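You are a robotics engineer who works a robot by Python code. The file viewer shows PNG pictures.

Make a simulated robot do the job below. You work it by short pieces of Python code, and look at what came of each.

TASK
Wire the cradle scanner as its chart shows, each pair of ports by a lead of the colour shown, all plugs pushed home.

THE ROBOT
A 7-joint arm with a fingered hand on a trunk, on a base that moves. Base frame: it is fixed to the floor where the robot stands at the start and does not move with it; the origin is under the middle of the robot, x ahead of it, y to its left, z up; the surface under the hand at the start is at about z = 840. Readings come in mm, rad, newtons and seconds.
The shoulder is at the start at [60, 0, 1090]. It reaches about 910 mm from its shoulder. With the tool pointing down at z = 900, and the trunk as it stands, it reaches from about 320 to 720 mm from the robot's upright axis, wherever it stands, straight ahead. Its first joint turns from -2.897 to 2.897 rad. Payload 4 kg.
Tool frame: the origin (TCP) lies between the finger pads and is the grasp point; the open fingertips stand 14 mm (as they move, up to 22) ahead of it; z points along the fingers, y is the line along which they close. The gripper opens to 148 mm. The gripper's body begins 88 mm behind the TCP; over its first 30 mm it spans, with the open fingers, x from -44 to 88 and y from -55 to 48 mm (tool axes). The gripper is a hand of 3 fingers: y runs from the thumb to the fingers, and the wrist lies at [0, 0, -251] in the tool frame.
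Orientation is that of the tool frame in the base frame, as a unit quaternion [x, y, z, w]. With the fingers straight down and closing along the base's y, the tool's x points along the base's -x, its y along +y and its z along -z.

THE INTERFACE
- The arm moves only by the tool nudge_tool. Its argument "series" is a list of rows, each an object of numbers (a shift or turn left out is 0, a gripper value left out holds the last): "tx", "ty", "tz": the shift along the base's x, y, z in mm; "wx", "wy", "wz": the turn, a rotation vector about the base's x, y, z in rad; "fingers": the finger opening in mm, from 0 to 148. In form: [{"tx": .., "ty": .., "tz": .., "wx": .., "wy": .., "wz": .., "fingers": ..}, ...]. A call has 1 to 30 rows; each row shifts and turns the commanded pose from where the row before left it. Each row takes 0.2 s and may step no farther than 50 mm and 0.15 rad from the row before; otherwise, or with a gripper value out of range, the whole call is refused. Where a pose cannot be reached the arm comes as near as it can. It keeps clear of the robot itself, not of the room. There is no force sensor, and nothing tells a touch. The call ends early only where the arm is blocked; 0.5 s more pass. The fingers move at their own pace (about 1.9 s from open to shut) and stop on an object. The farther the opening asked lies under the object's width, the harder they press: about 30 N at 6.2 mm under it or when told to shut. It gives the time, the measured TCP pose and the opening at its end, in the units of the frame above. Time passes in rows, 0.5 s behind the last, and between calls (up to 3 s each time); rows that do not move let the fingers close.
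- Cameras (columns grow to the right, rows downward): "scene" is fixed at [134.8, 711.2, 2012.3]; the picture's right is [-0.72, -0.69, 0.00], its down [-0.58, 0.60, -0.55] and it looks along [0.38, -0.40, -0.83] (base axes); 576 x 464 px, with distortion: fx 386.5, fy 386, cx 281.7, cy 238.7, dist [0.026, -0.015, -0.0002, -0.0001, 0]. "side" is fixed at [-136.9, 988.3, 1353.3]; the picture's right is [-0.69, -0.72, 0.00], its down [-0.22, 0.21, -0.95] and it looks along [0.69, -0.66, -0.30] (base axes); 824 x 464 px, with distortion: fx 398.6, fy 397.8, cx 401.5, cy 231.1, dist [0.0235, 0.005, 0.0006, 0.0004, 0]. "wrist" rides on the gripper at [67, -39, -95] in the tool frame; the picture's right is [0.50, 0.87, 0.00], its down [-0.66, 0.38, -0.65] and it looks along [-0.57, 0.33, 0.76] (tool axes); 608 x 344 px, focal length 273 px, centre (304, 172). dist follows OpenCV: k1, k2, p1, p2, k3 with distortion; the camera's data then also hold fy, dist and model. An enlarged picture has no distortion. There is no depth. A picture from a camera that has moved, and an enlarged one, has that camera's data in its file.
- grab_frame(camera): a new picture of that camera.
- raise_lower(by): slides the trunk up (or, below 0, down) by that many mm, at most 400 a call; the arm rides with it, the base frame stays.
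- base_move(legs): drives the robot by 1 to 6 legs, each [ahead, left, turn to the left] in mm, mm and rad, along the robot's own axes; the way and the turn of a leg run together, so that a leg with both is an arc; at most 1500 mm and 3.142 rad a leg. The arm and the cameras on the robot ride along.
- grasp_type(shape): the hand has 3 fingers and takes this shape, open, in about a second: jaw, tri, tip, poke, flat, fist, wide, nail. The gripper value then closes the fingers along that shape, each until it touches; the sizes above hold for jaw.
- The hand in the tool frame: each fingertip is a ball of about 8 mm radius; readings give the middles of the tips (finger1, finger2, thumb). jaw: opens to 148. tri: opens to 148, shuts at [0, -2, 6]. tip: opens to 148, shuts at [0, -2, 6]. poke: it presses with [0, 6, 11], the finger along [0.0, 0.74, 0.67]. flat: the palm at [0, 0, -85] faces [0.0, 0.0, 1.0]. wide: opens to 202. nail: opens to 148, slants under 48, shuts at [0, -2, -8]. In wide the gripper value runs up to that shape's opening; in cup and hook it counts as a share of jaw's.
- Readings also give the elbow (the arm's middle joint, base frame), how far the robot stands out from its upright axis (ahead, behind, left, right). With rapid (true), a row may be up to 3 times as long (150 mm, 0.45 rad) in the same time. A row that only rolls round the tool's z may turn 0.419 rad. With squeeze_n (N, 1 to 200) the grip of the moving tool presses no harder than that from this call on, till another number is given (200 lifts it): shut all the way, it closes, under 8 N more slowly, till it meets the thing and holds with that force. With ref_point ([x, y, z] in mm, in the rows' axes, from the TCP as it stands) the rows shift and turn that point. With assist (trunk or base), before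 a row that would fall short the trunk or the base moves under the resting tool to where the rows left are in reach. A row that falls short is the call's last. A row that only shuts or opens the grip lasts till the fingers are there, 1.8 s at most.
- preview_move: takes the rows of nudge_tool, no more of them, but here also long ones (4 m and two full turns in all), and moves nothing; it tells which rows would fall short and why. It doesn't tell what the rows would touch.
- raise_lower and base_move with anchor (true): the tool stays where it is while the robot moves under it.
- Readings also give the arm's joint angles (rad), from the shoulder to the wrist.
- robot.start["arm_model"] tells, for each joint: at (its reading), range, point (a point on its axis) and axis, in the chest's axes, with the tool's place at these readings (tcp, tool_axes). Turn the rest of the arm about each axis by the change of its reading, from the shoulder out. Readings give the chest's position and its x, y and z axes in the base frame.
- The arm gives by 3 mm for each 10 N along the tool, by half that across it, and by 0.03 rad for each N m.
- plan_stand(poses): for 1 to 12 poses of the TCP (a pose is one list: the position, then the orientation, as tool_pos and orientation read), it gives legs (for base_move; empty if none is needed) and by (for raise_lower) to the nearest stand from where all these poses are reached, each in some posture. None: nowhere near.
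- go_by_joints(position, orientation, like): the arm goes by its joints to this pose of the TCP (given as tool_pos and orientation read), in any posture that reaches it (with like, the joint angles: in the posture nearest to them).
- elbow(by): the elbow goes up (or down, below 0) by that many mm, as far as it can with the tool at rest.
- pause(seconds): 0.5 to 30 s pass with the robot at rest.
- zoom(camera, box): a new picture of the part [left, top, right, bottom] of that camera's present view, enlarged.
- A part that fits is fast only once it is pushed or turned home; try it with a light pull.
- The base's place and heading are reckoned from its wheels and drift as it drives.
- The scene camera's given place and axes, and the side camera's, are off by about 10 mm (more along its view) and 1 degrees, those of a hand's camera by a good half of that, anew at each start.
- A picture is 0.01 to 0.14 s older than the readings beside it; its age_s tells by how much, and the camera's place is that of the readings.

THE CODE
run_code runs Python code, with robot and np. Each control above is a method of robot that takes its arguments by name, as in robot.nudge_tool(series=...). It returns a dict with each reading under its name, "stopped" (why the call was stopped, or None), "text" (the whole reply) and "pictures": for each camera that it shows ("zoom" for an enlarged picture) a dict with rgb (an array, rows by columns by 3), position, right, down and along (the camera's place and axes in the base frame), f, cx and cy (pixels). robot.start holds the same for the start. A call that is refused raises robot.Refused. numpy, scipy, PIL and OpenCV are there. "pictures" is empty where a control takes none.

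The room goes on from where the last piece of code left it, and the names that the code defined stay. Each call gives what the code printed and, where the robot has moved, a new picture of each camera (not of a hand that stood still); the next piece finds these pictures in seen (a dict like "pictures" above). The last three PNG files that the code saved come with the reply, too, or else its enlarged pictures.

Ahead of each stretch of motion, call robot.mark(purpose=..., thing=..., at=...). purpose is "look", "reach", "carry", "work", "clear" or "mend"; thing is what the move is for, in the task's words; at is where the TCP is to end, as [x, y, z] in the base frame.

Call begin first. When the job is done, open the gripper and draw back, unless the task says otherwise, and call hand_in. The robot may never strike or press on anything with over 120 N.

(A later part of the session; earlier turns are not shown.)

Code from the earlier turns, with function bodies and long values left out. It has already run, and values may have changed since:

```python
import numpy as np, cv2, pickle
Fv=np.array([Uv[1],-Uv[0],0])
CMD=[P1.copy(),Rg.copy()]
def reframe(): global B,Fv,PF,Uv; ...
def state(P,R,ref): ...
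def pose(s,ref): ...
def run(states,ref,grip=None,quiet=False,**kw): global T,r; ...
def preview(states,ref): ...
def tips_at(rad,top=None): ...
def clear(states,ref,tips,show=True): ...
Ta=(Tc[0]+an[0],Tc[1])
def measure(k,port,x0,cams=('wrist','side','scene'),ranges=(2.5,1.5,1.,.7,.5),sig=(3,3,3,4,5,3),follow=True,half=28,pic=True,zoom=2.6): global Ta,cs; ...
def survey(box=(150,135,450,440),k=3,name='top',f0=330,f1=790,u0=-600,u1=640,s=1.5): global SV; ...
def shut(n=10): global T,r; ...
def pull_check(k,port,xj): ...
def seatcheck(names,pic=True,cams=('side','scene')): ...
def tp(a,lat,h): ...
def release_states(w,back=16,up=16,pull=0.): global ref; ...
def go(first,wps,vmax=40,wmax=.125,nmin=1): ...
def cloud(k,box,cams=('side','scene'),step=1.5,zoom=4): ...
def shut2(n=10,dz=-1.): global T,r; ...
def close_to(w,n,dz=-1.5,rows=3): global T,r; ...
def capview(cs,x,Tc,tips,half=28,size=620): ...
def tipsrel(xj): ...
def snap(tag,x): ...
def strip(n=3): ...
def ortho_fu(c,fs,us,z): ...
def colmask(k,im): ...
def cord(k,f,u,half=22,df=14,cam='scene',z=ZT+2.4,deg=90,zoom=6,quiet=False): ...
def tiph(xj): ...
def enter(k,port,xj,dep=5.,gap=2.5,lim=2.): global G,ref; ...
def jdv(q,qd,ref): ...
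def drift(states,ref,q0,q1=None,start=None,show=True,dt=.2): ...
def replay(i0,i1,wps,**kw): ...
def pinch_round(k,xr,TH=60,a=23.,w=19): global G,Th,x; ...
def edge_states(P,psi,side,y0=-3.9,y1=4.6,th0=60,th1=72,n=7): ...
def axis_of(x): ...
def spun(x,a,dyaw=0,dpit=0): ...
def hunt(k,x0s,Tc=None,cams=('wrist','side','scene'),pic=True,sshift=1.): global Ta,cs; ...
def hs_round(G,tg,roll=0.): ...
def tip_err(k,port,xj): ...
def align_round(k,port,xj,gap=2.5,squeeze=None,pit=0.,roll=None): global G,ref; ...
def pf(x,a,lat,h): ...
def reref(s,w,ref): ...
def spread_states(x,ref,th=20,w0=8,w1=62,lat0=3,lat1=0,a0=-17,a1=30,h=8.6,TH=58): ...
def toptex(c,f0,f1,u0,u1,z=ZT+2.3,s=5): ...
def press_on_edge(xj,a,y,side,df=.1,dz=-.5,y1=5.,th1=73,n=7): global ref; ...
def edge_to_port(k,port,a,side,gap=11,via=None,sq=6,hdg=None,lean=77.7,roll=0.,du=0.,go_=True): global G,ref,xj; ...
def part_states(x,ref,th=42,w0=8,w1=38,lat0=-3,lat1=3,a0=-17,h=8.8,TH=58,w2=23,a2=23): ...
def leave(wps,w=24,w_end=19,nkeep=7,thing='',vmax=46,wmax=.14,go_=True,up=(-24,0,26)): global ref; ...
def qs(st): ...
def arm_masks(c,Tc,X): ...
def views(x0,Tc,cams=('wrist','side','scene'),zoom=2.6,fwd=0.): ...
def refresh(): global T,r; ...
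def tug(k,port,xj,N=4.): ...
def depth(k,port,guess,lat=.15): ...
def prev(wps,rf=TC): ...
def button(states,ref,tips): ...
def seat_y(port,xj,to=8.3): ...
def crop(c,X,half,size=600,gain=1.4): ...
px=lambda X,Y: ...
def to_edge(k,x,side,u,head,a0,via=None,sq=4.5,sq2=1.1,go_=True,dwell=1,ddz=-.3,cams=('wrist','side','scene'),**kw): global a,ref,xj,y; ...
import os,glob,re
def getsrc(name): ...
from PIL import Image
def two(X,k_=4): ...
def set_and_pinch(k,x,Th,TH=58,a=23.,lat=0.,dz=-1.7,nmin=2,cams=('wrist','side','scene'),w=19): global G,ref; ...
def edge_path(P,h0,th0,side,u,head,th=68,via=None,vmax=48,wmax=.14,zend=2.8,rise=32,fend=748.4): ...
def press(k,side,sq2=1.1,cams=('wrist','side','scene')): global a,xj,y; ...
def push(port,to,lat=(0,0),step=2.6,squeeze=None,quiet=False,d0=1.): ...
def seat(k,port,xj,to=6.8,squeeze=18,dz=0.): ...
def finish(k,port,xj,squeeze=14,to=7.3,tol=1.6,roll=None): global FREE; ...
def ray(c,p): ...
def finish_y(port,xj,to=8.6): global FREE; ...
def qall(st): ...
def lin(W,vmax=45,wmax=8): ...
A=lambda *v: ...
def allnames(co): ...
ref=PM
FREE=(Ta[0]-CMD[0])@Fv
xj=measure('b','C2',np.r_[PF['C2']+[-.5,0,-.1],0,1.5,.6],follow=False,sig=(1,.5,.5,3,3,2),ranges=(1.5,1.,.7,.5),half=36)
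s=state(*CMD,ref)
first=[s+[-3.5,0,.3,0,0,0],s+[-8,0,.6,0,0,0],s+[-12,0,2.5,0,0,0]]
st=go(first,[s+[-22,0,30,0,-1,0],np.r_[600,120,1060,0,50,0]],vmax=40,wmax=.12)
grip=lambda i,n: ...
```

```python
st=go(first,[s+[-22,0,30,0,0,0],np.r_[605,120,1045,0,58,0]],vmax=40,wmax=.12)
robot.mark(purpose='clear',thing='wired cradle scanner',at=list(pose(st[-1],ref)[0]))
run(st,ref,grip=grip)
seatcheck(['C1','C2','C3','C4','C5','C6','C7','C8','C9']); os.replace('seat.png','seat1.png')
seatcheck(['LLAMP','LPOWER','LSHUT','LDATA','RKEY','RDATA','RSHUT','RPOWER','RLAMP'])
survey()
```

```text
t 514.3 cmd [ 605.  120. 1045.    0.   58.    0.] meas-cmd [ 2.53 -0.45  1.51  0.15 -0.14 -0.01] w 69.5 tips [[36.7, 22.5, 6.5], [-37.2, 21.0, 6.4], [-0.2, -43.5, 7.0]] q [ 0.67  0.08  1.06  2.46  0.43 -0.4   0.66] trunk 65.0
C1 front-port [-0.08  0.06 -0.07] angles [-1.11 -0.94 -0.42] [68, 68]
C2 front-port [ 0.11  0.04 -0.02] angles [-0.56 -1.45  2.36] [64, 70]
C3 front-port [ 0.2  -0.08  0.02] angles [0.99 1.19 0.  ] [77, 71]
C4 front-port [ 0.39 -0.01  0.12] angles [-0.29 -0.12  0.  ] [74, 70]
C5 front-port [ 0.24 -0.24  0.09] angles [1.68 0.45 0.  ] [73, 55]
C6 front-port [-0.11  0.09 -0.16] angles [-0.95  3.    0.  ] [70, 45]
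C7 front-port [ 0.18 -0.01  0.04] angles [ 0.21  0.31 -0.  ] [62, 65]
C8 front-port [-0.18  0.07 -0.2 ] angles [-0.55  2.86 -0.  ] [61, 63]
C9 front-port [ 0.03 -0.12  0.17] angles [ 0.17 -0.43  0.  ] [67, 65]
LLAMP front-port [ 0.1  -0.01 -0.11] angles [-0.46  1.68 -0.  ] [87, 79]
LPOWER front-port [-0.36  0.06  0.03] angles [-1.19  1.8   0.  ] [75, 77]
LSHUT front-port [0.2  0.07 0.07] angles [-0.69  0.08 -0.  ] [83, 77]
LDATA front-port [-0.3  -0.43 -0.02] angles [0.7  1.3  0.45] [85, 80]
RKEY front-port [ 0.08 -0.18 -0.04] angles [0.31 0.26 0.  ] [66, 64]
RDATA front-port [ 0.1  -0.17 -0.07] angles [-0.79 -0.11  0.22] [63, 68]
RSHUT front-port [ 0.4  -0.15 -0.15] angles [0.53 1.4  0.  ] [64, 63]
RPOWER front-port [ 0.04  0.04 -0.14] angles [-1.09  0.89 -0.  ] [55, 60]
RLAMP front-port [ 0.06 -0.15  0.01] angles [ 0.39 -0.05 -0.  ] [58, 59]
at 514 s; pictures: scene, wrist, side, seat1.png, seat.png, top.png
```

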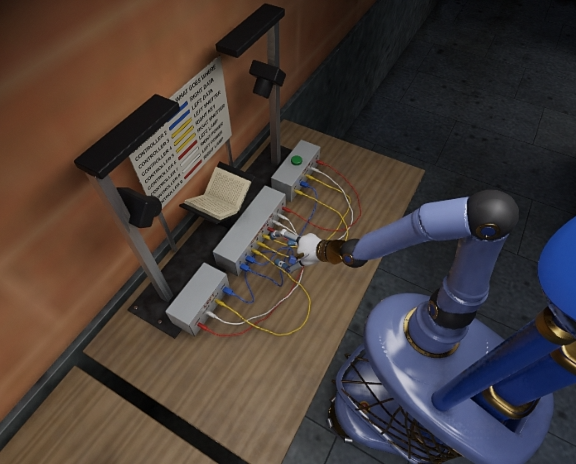

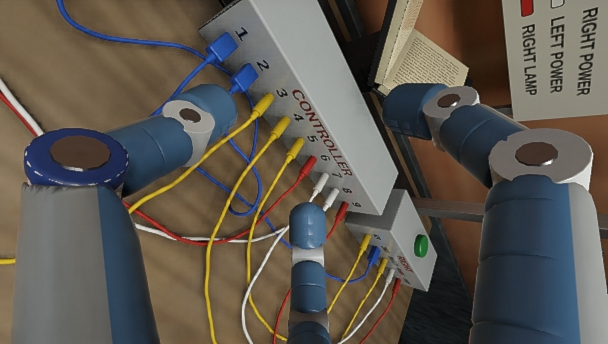

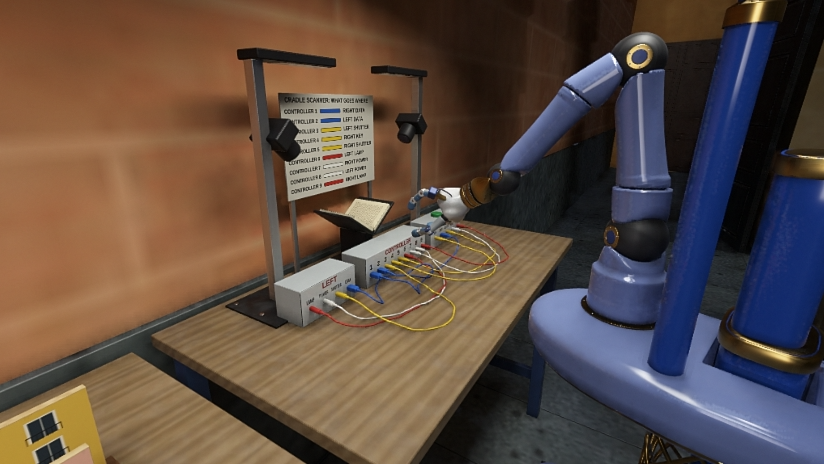

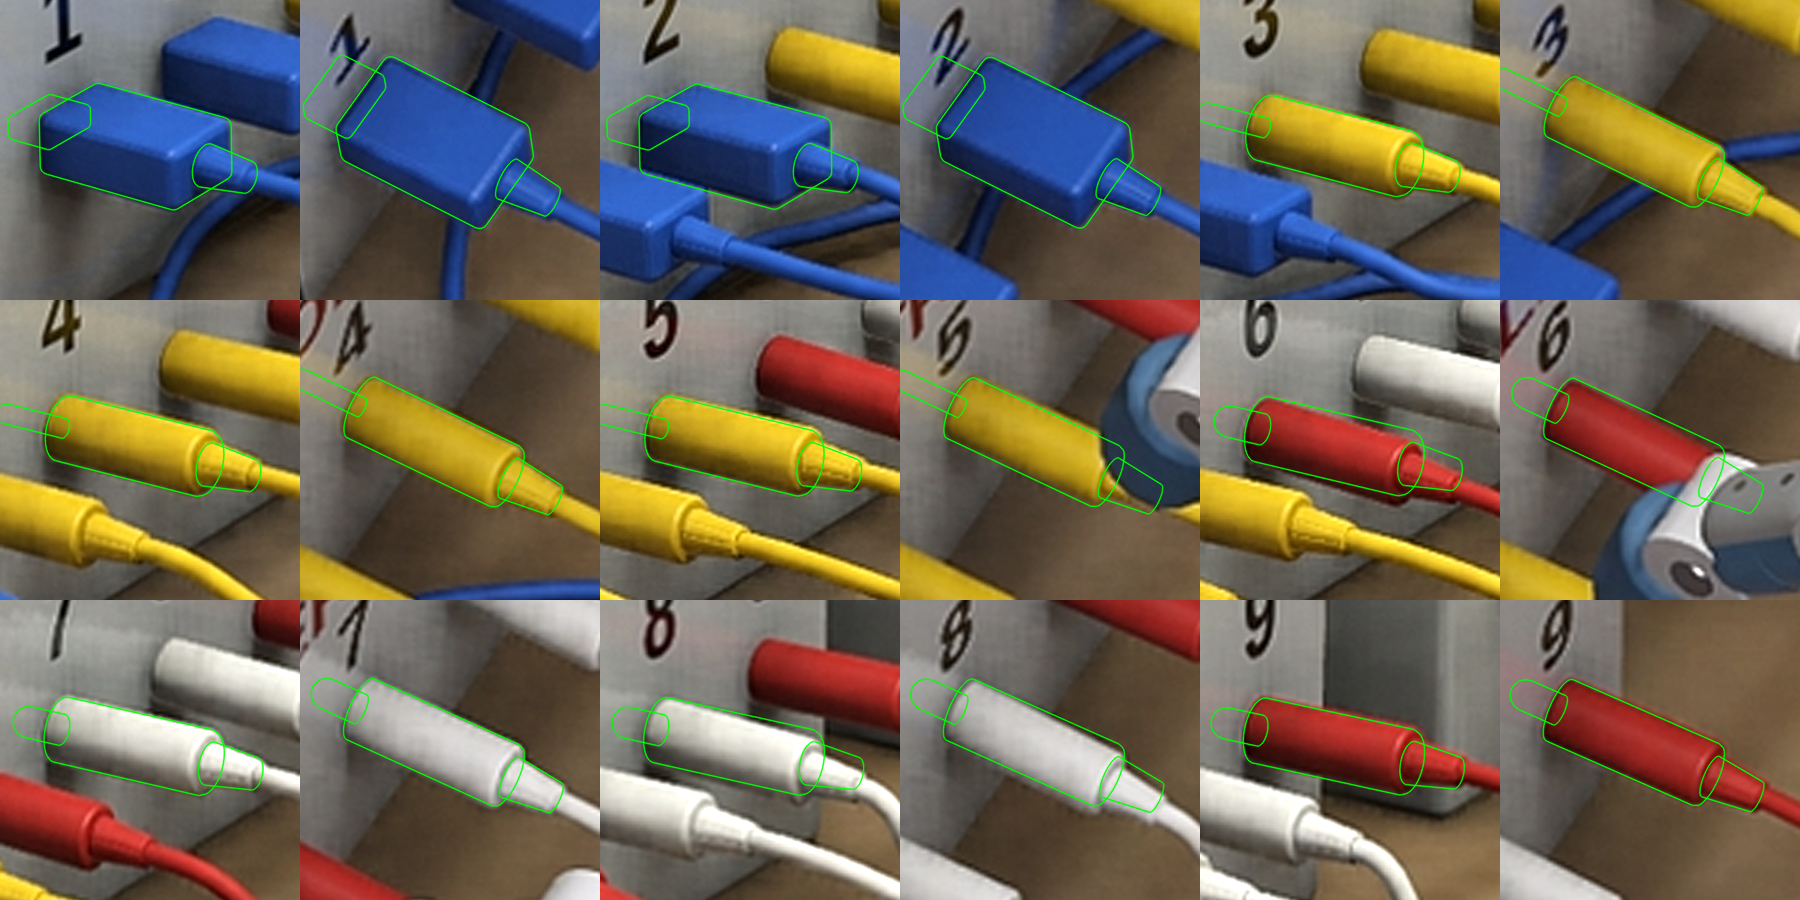

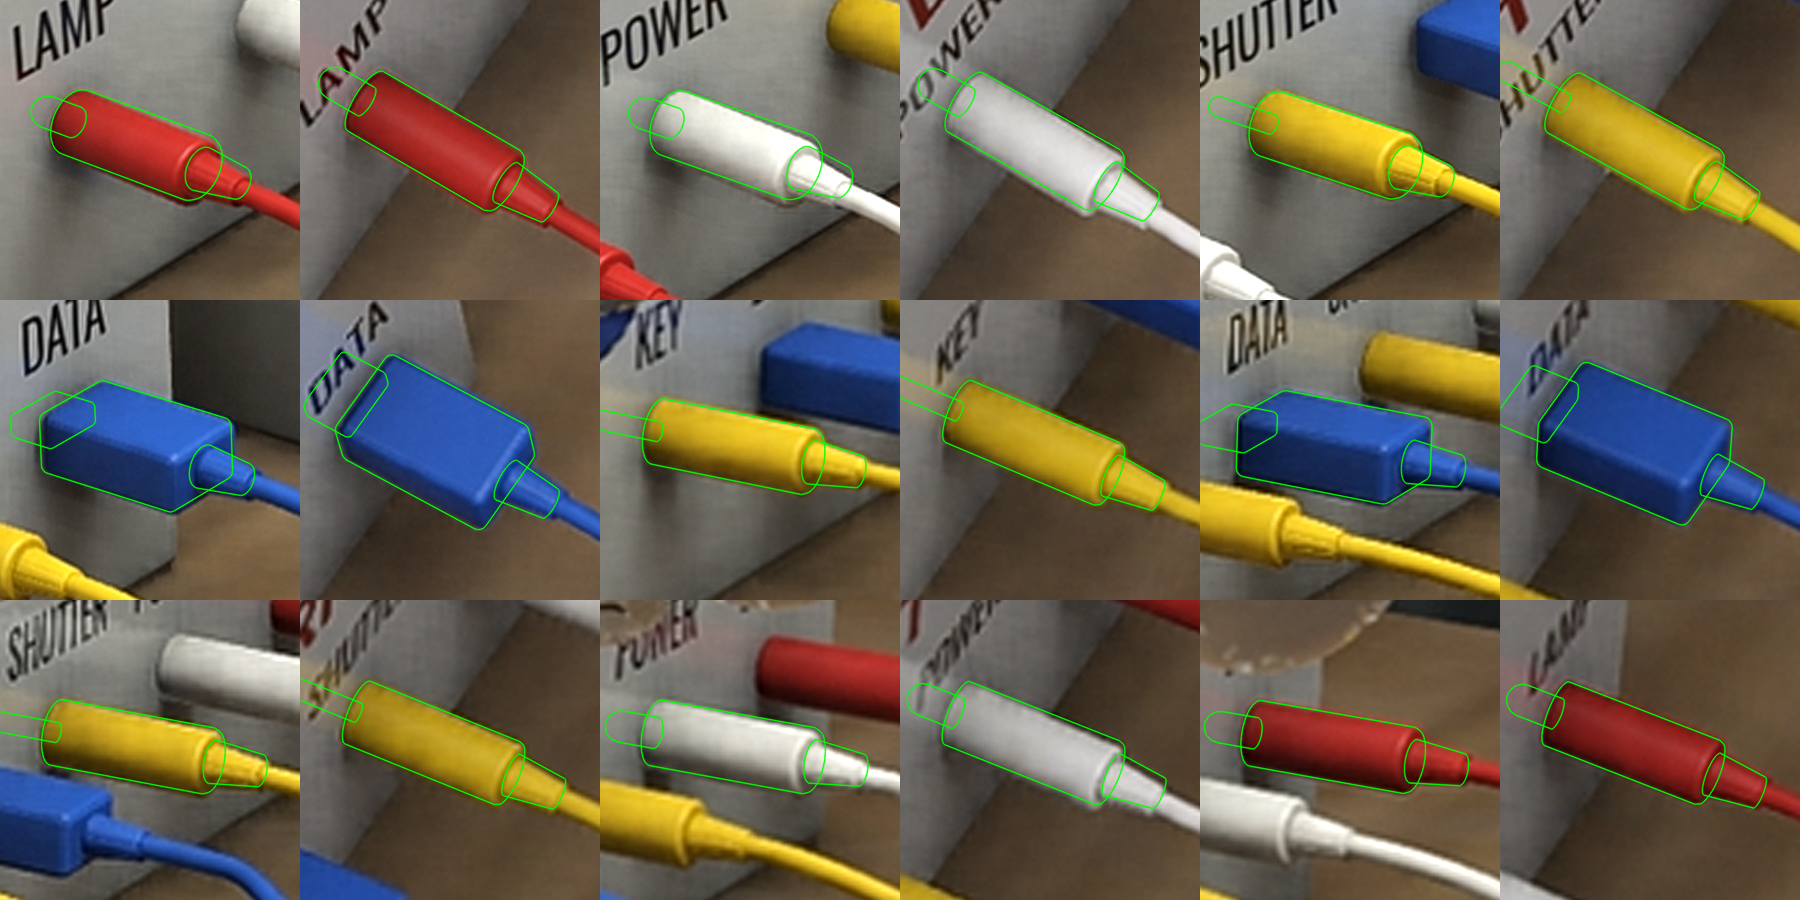

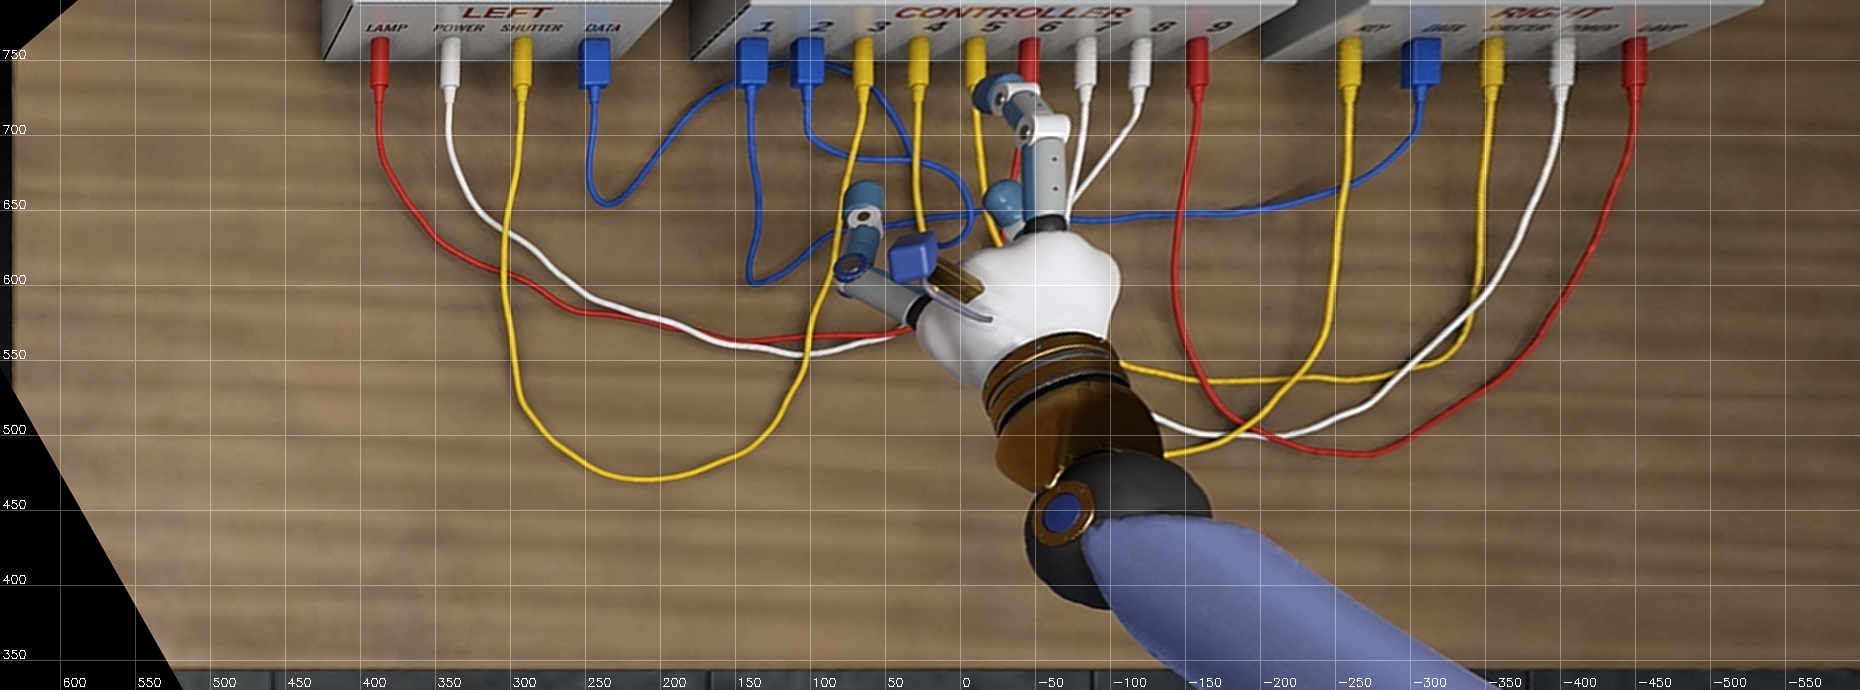

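```python
z_=robot.zoom(camera='side',box=[250,85,410,205])['pictures']['zoom']; Image.fromarray(z_['rgb']).save('a.png')
z_=robot.zoom(camera='side',box=[265,200,520,344])['pictures']['zoom']; Image.fromarray(z_['rgb']).resize((1500,int(1500*z_['rgb'].shape[0]/z_['rgb'].shape[1])),Image.LANCZOS).save('b.png')
n_=robot.grab_frame(camera='side')['pictures']['side']['rgb']; s0_=robot.start['pictures']['side']['rgb']
n2_=robot.grab_frame(camera='scene')['pictures']['scene']['rgb']; s2_=robot.start['pictures']['scene']['rgb']
df=lambda a_,b_:np.clip(np.abs(a_.astype(int)-b_.astype(int))*3,0,255).astype(np.uint8)
Image.fromarray(np.vstack([np.hstack([s0_,s2_]),np.hstack([df(n_,s0_),df(n2_,s2_)])])).save('c.png')
```

```text
at 514 s; pictures: a.png, b.png, c.png
```

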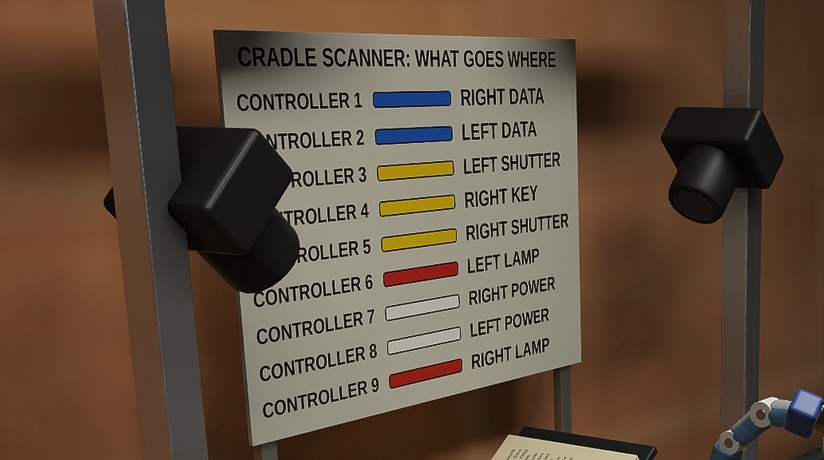

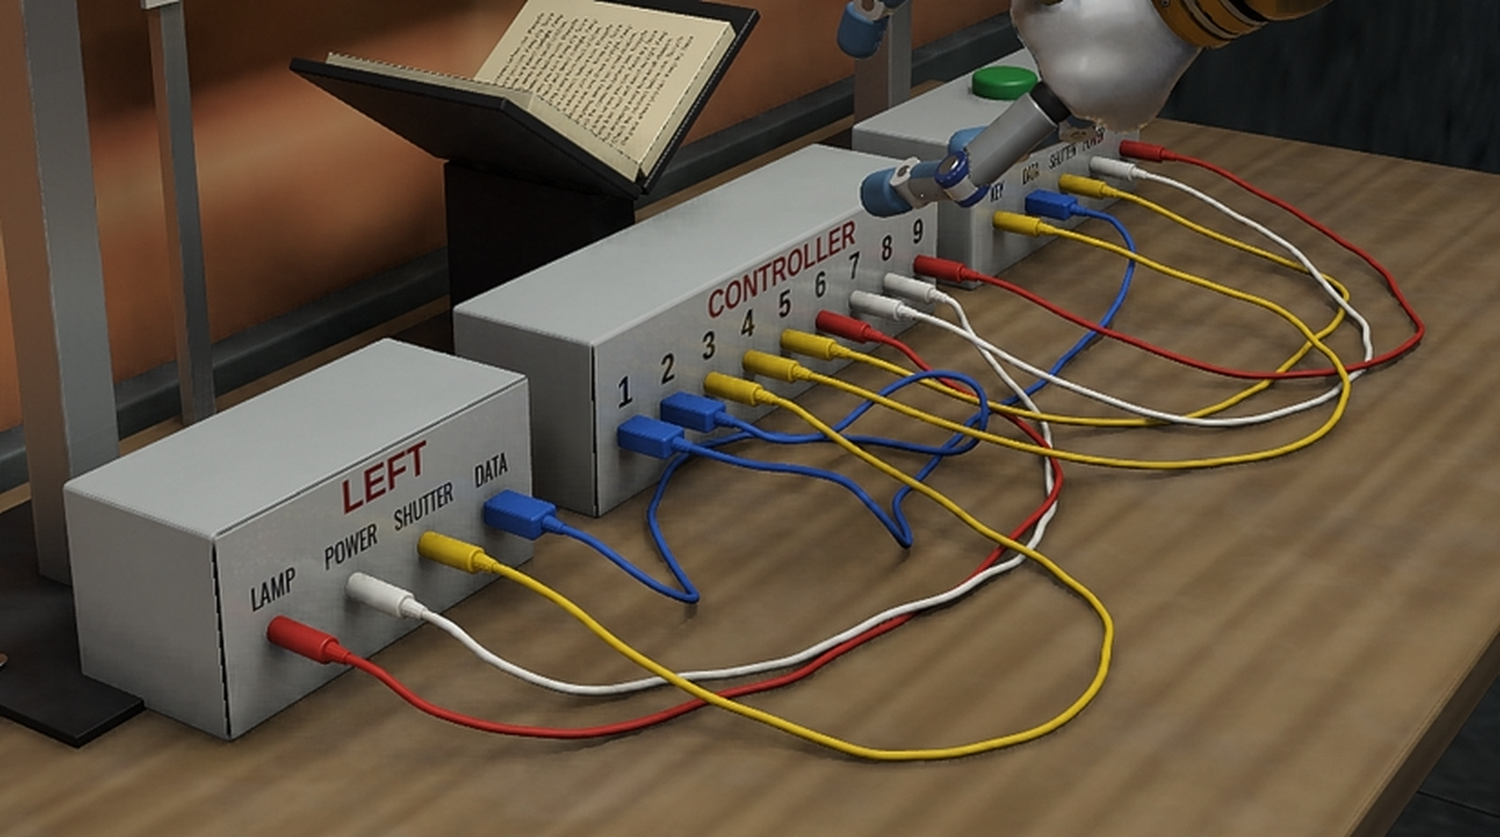

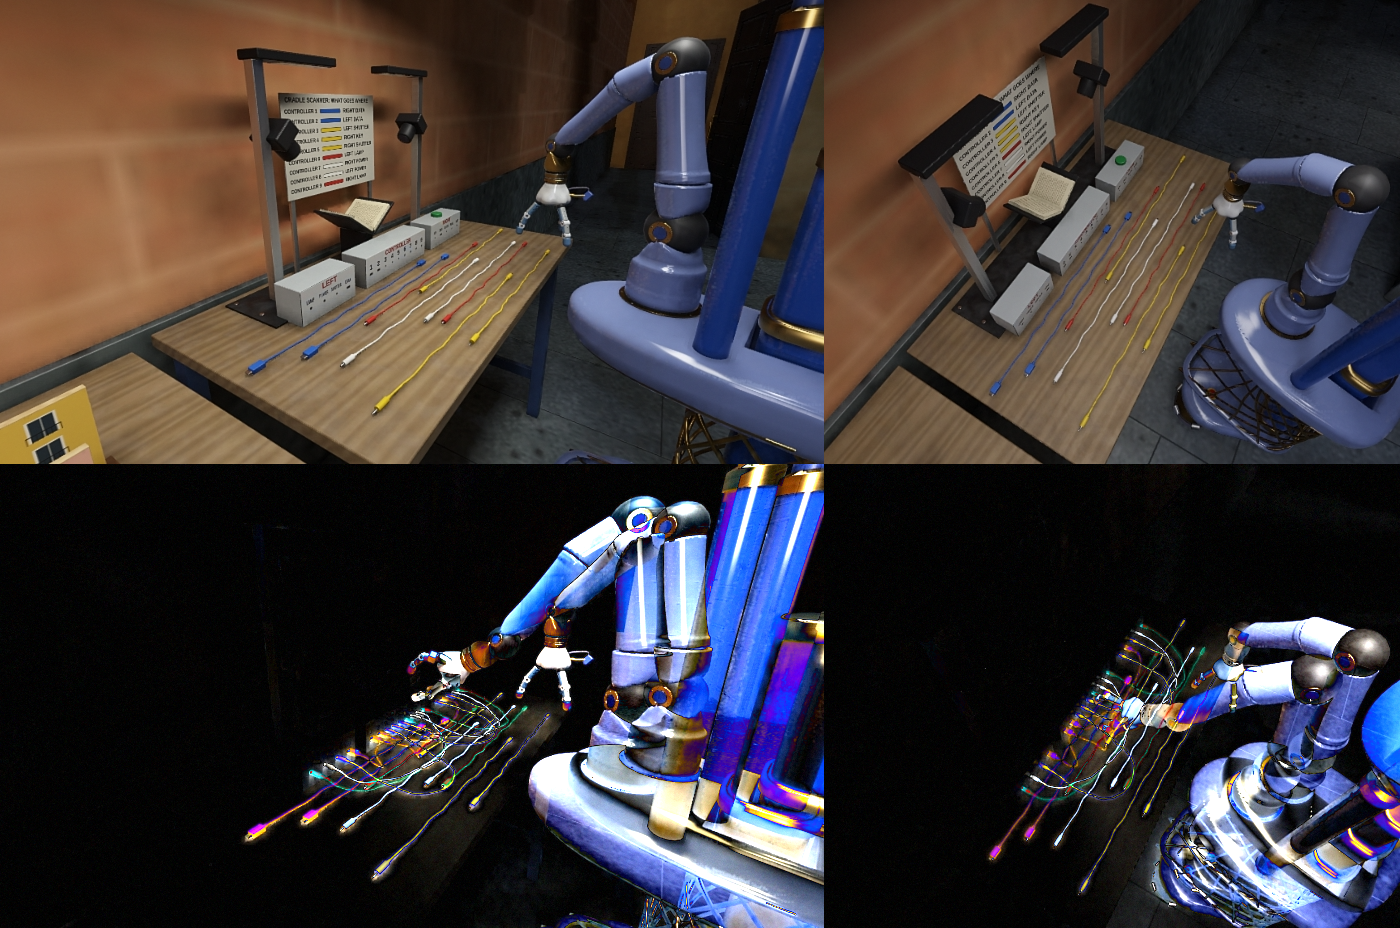

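Request:
hand_in()

```text
Handed in.
```

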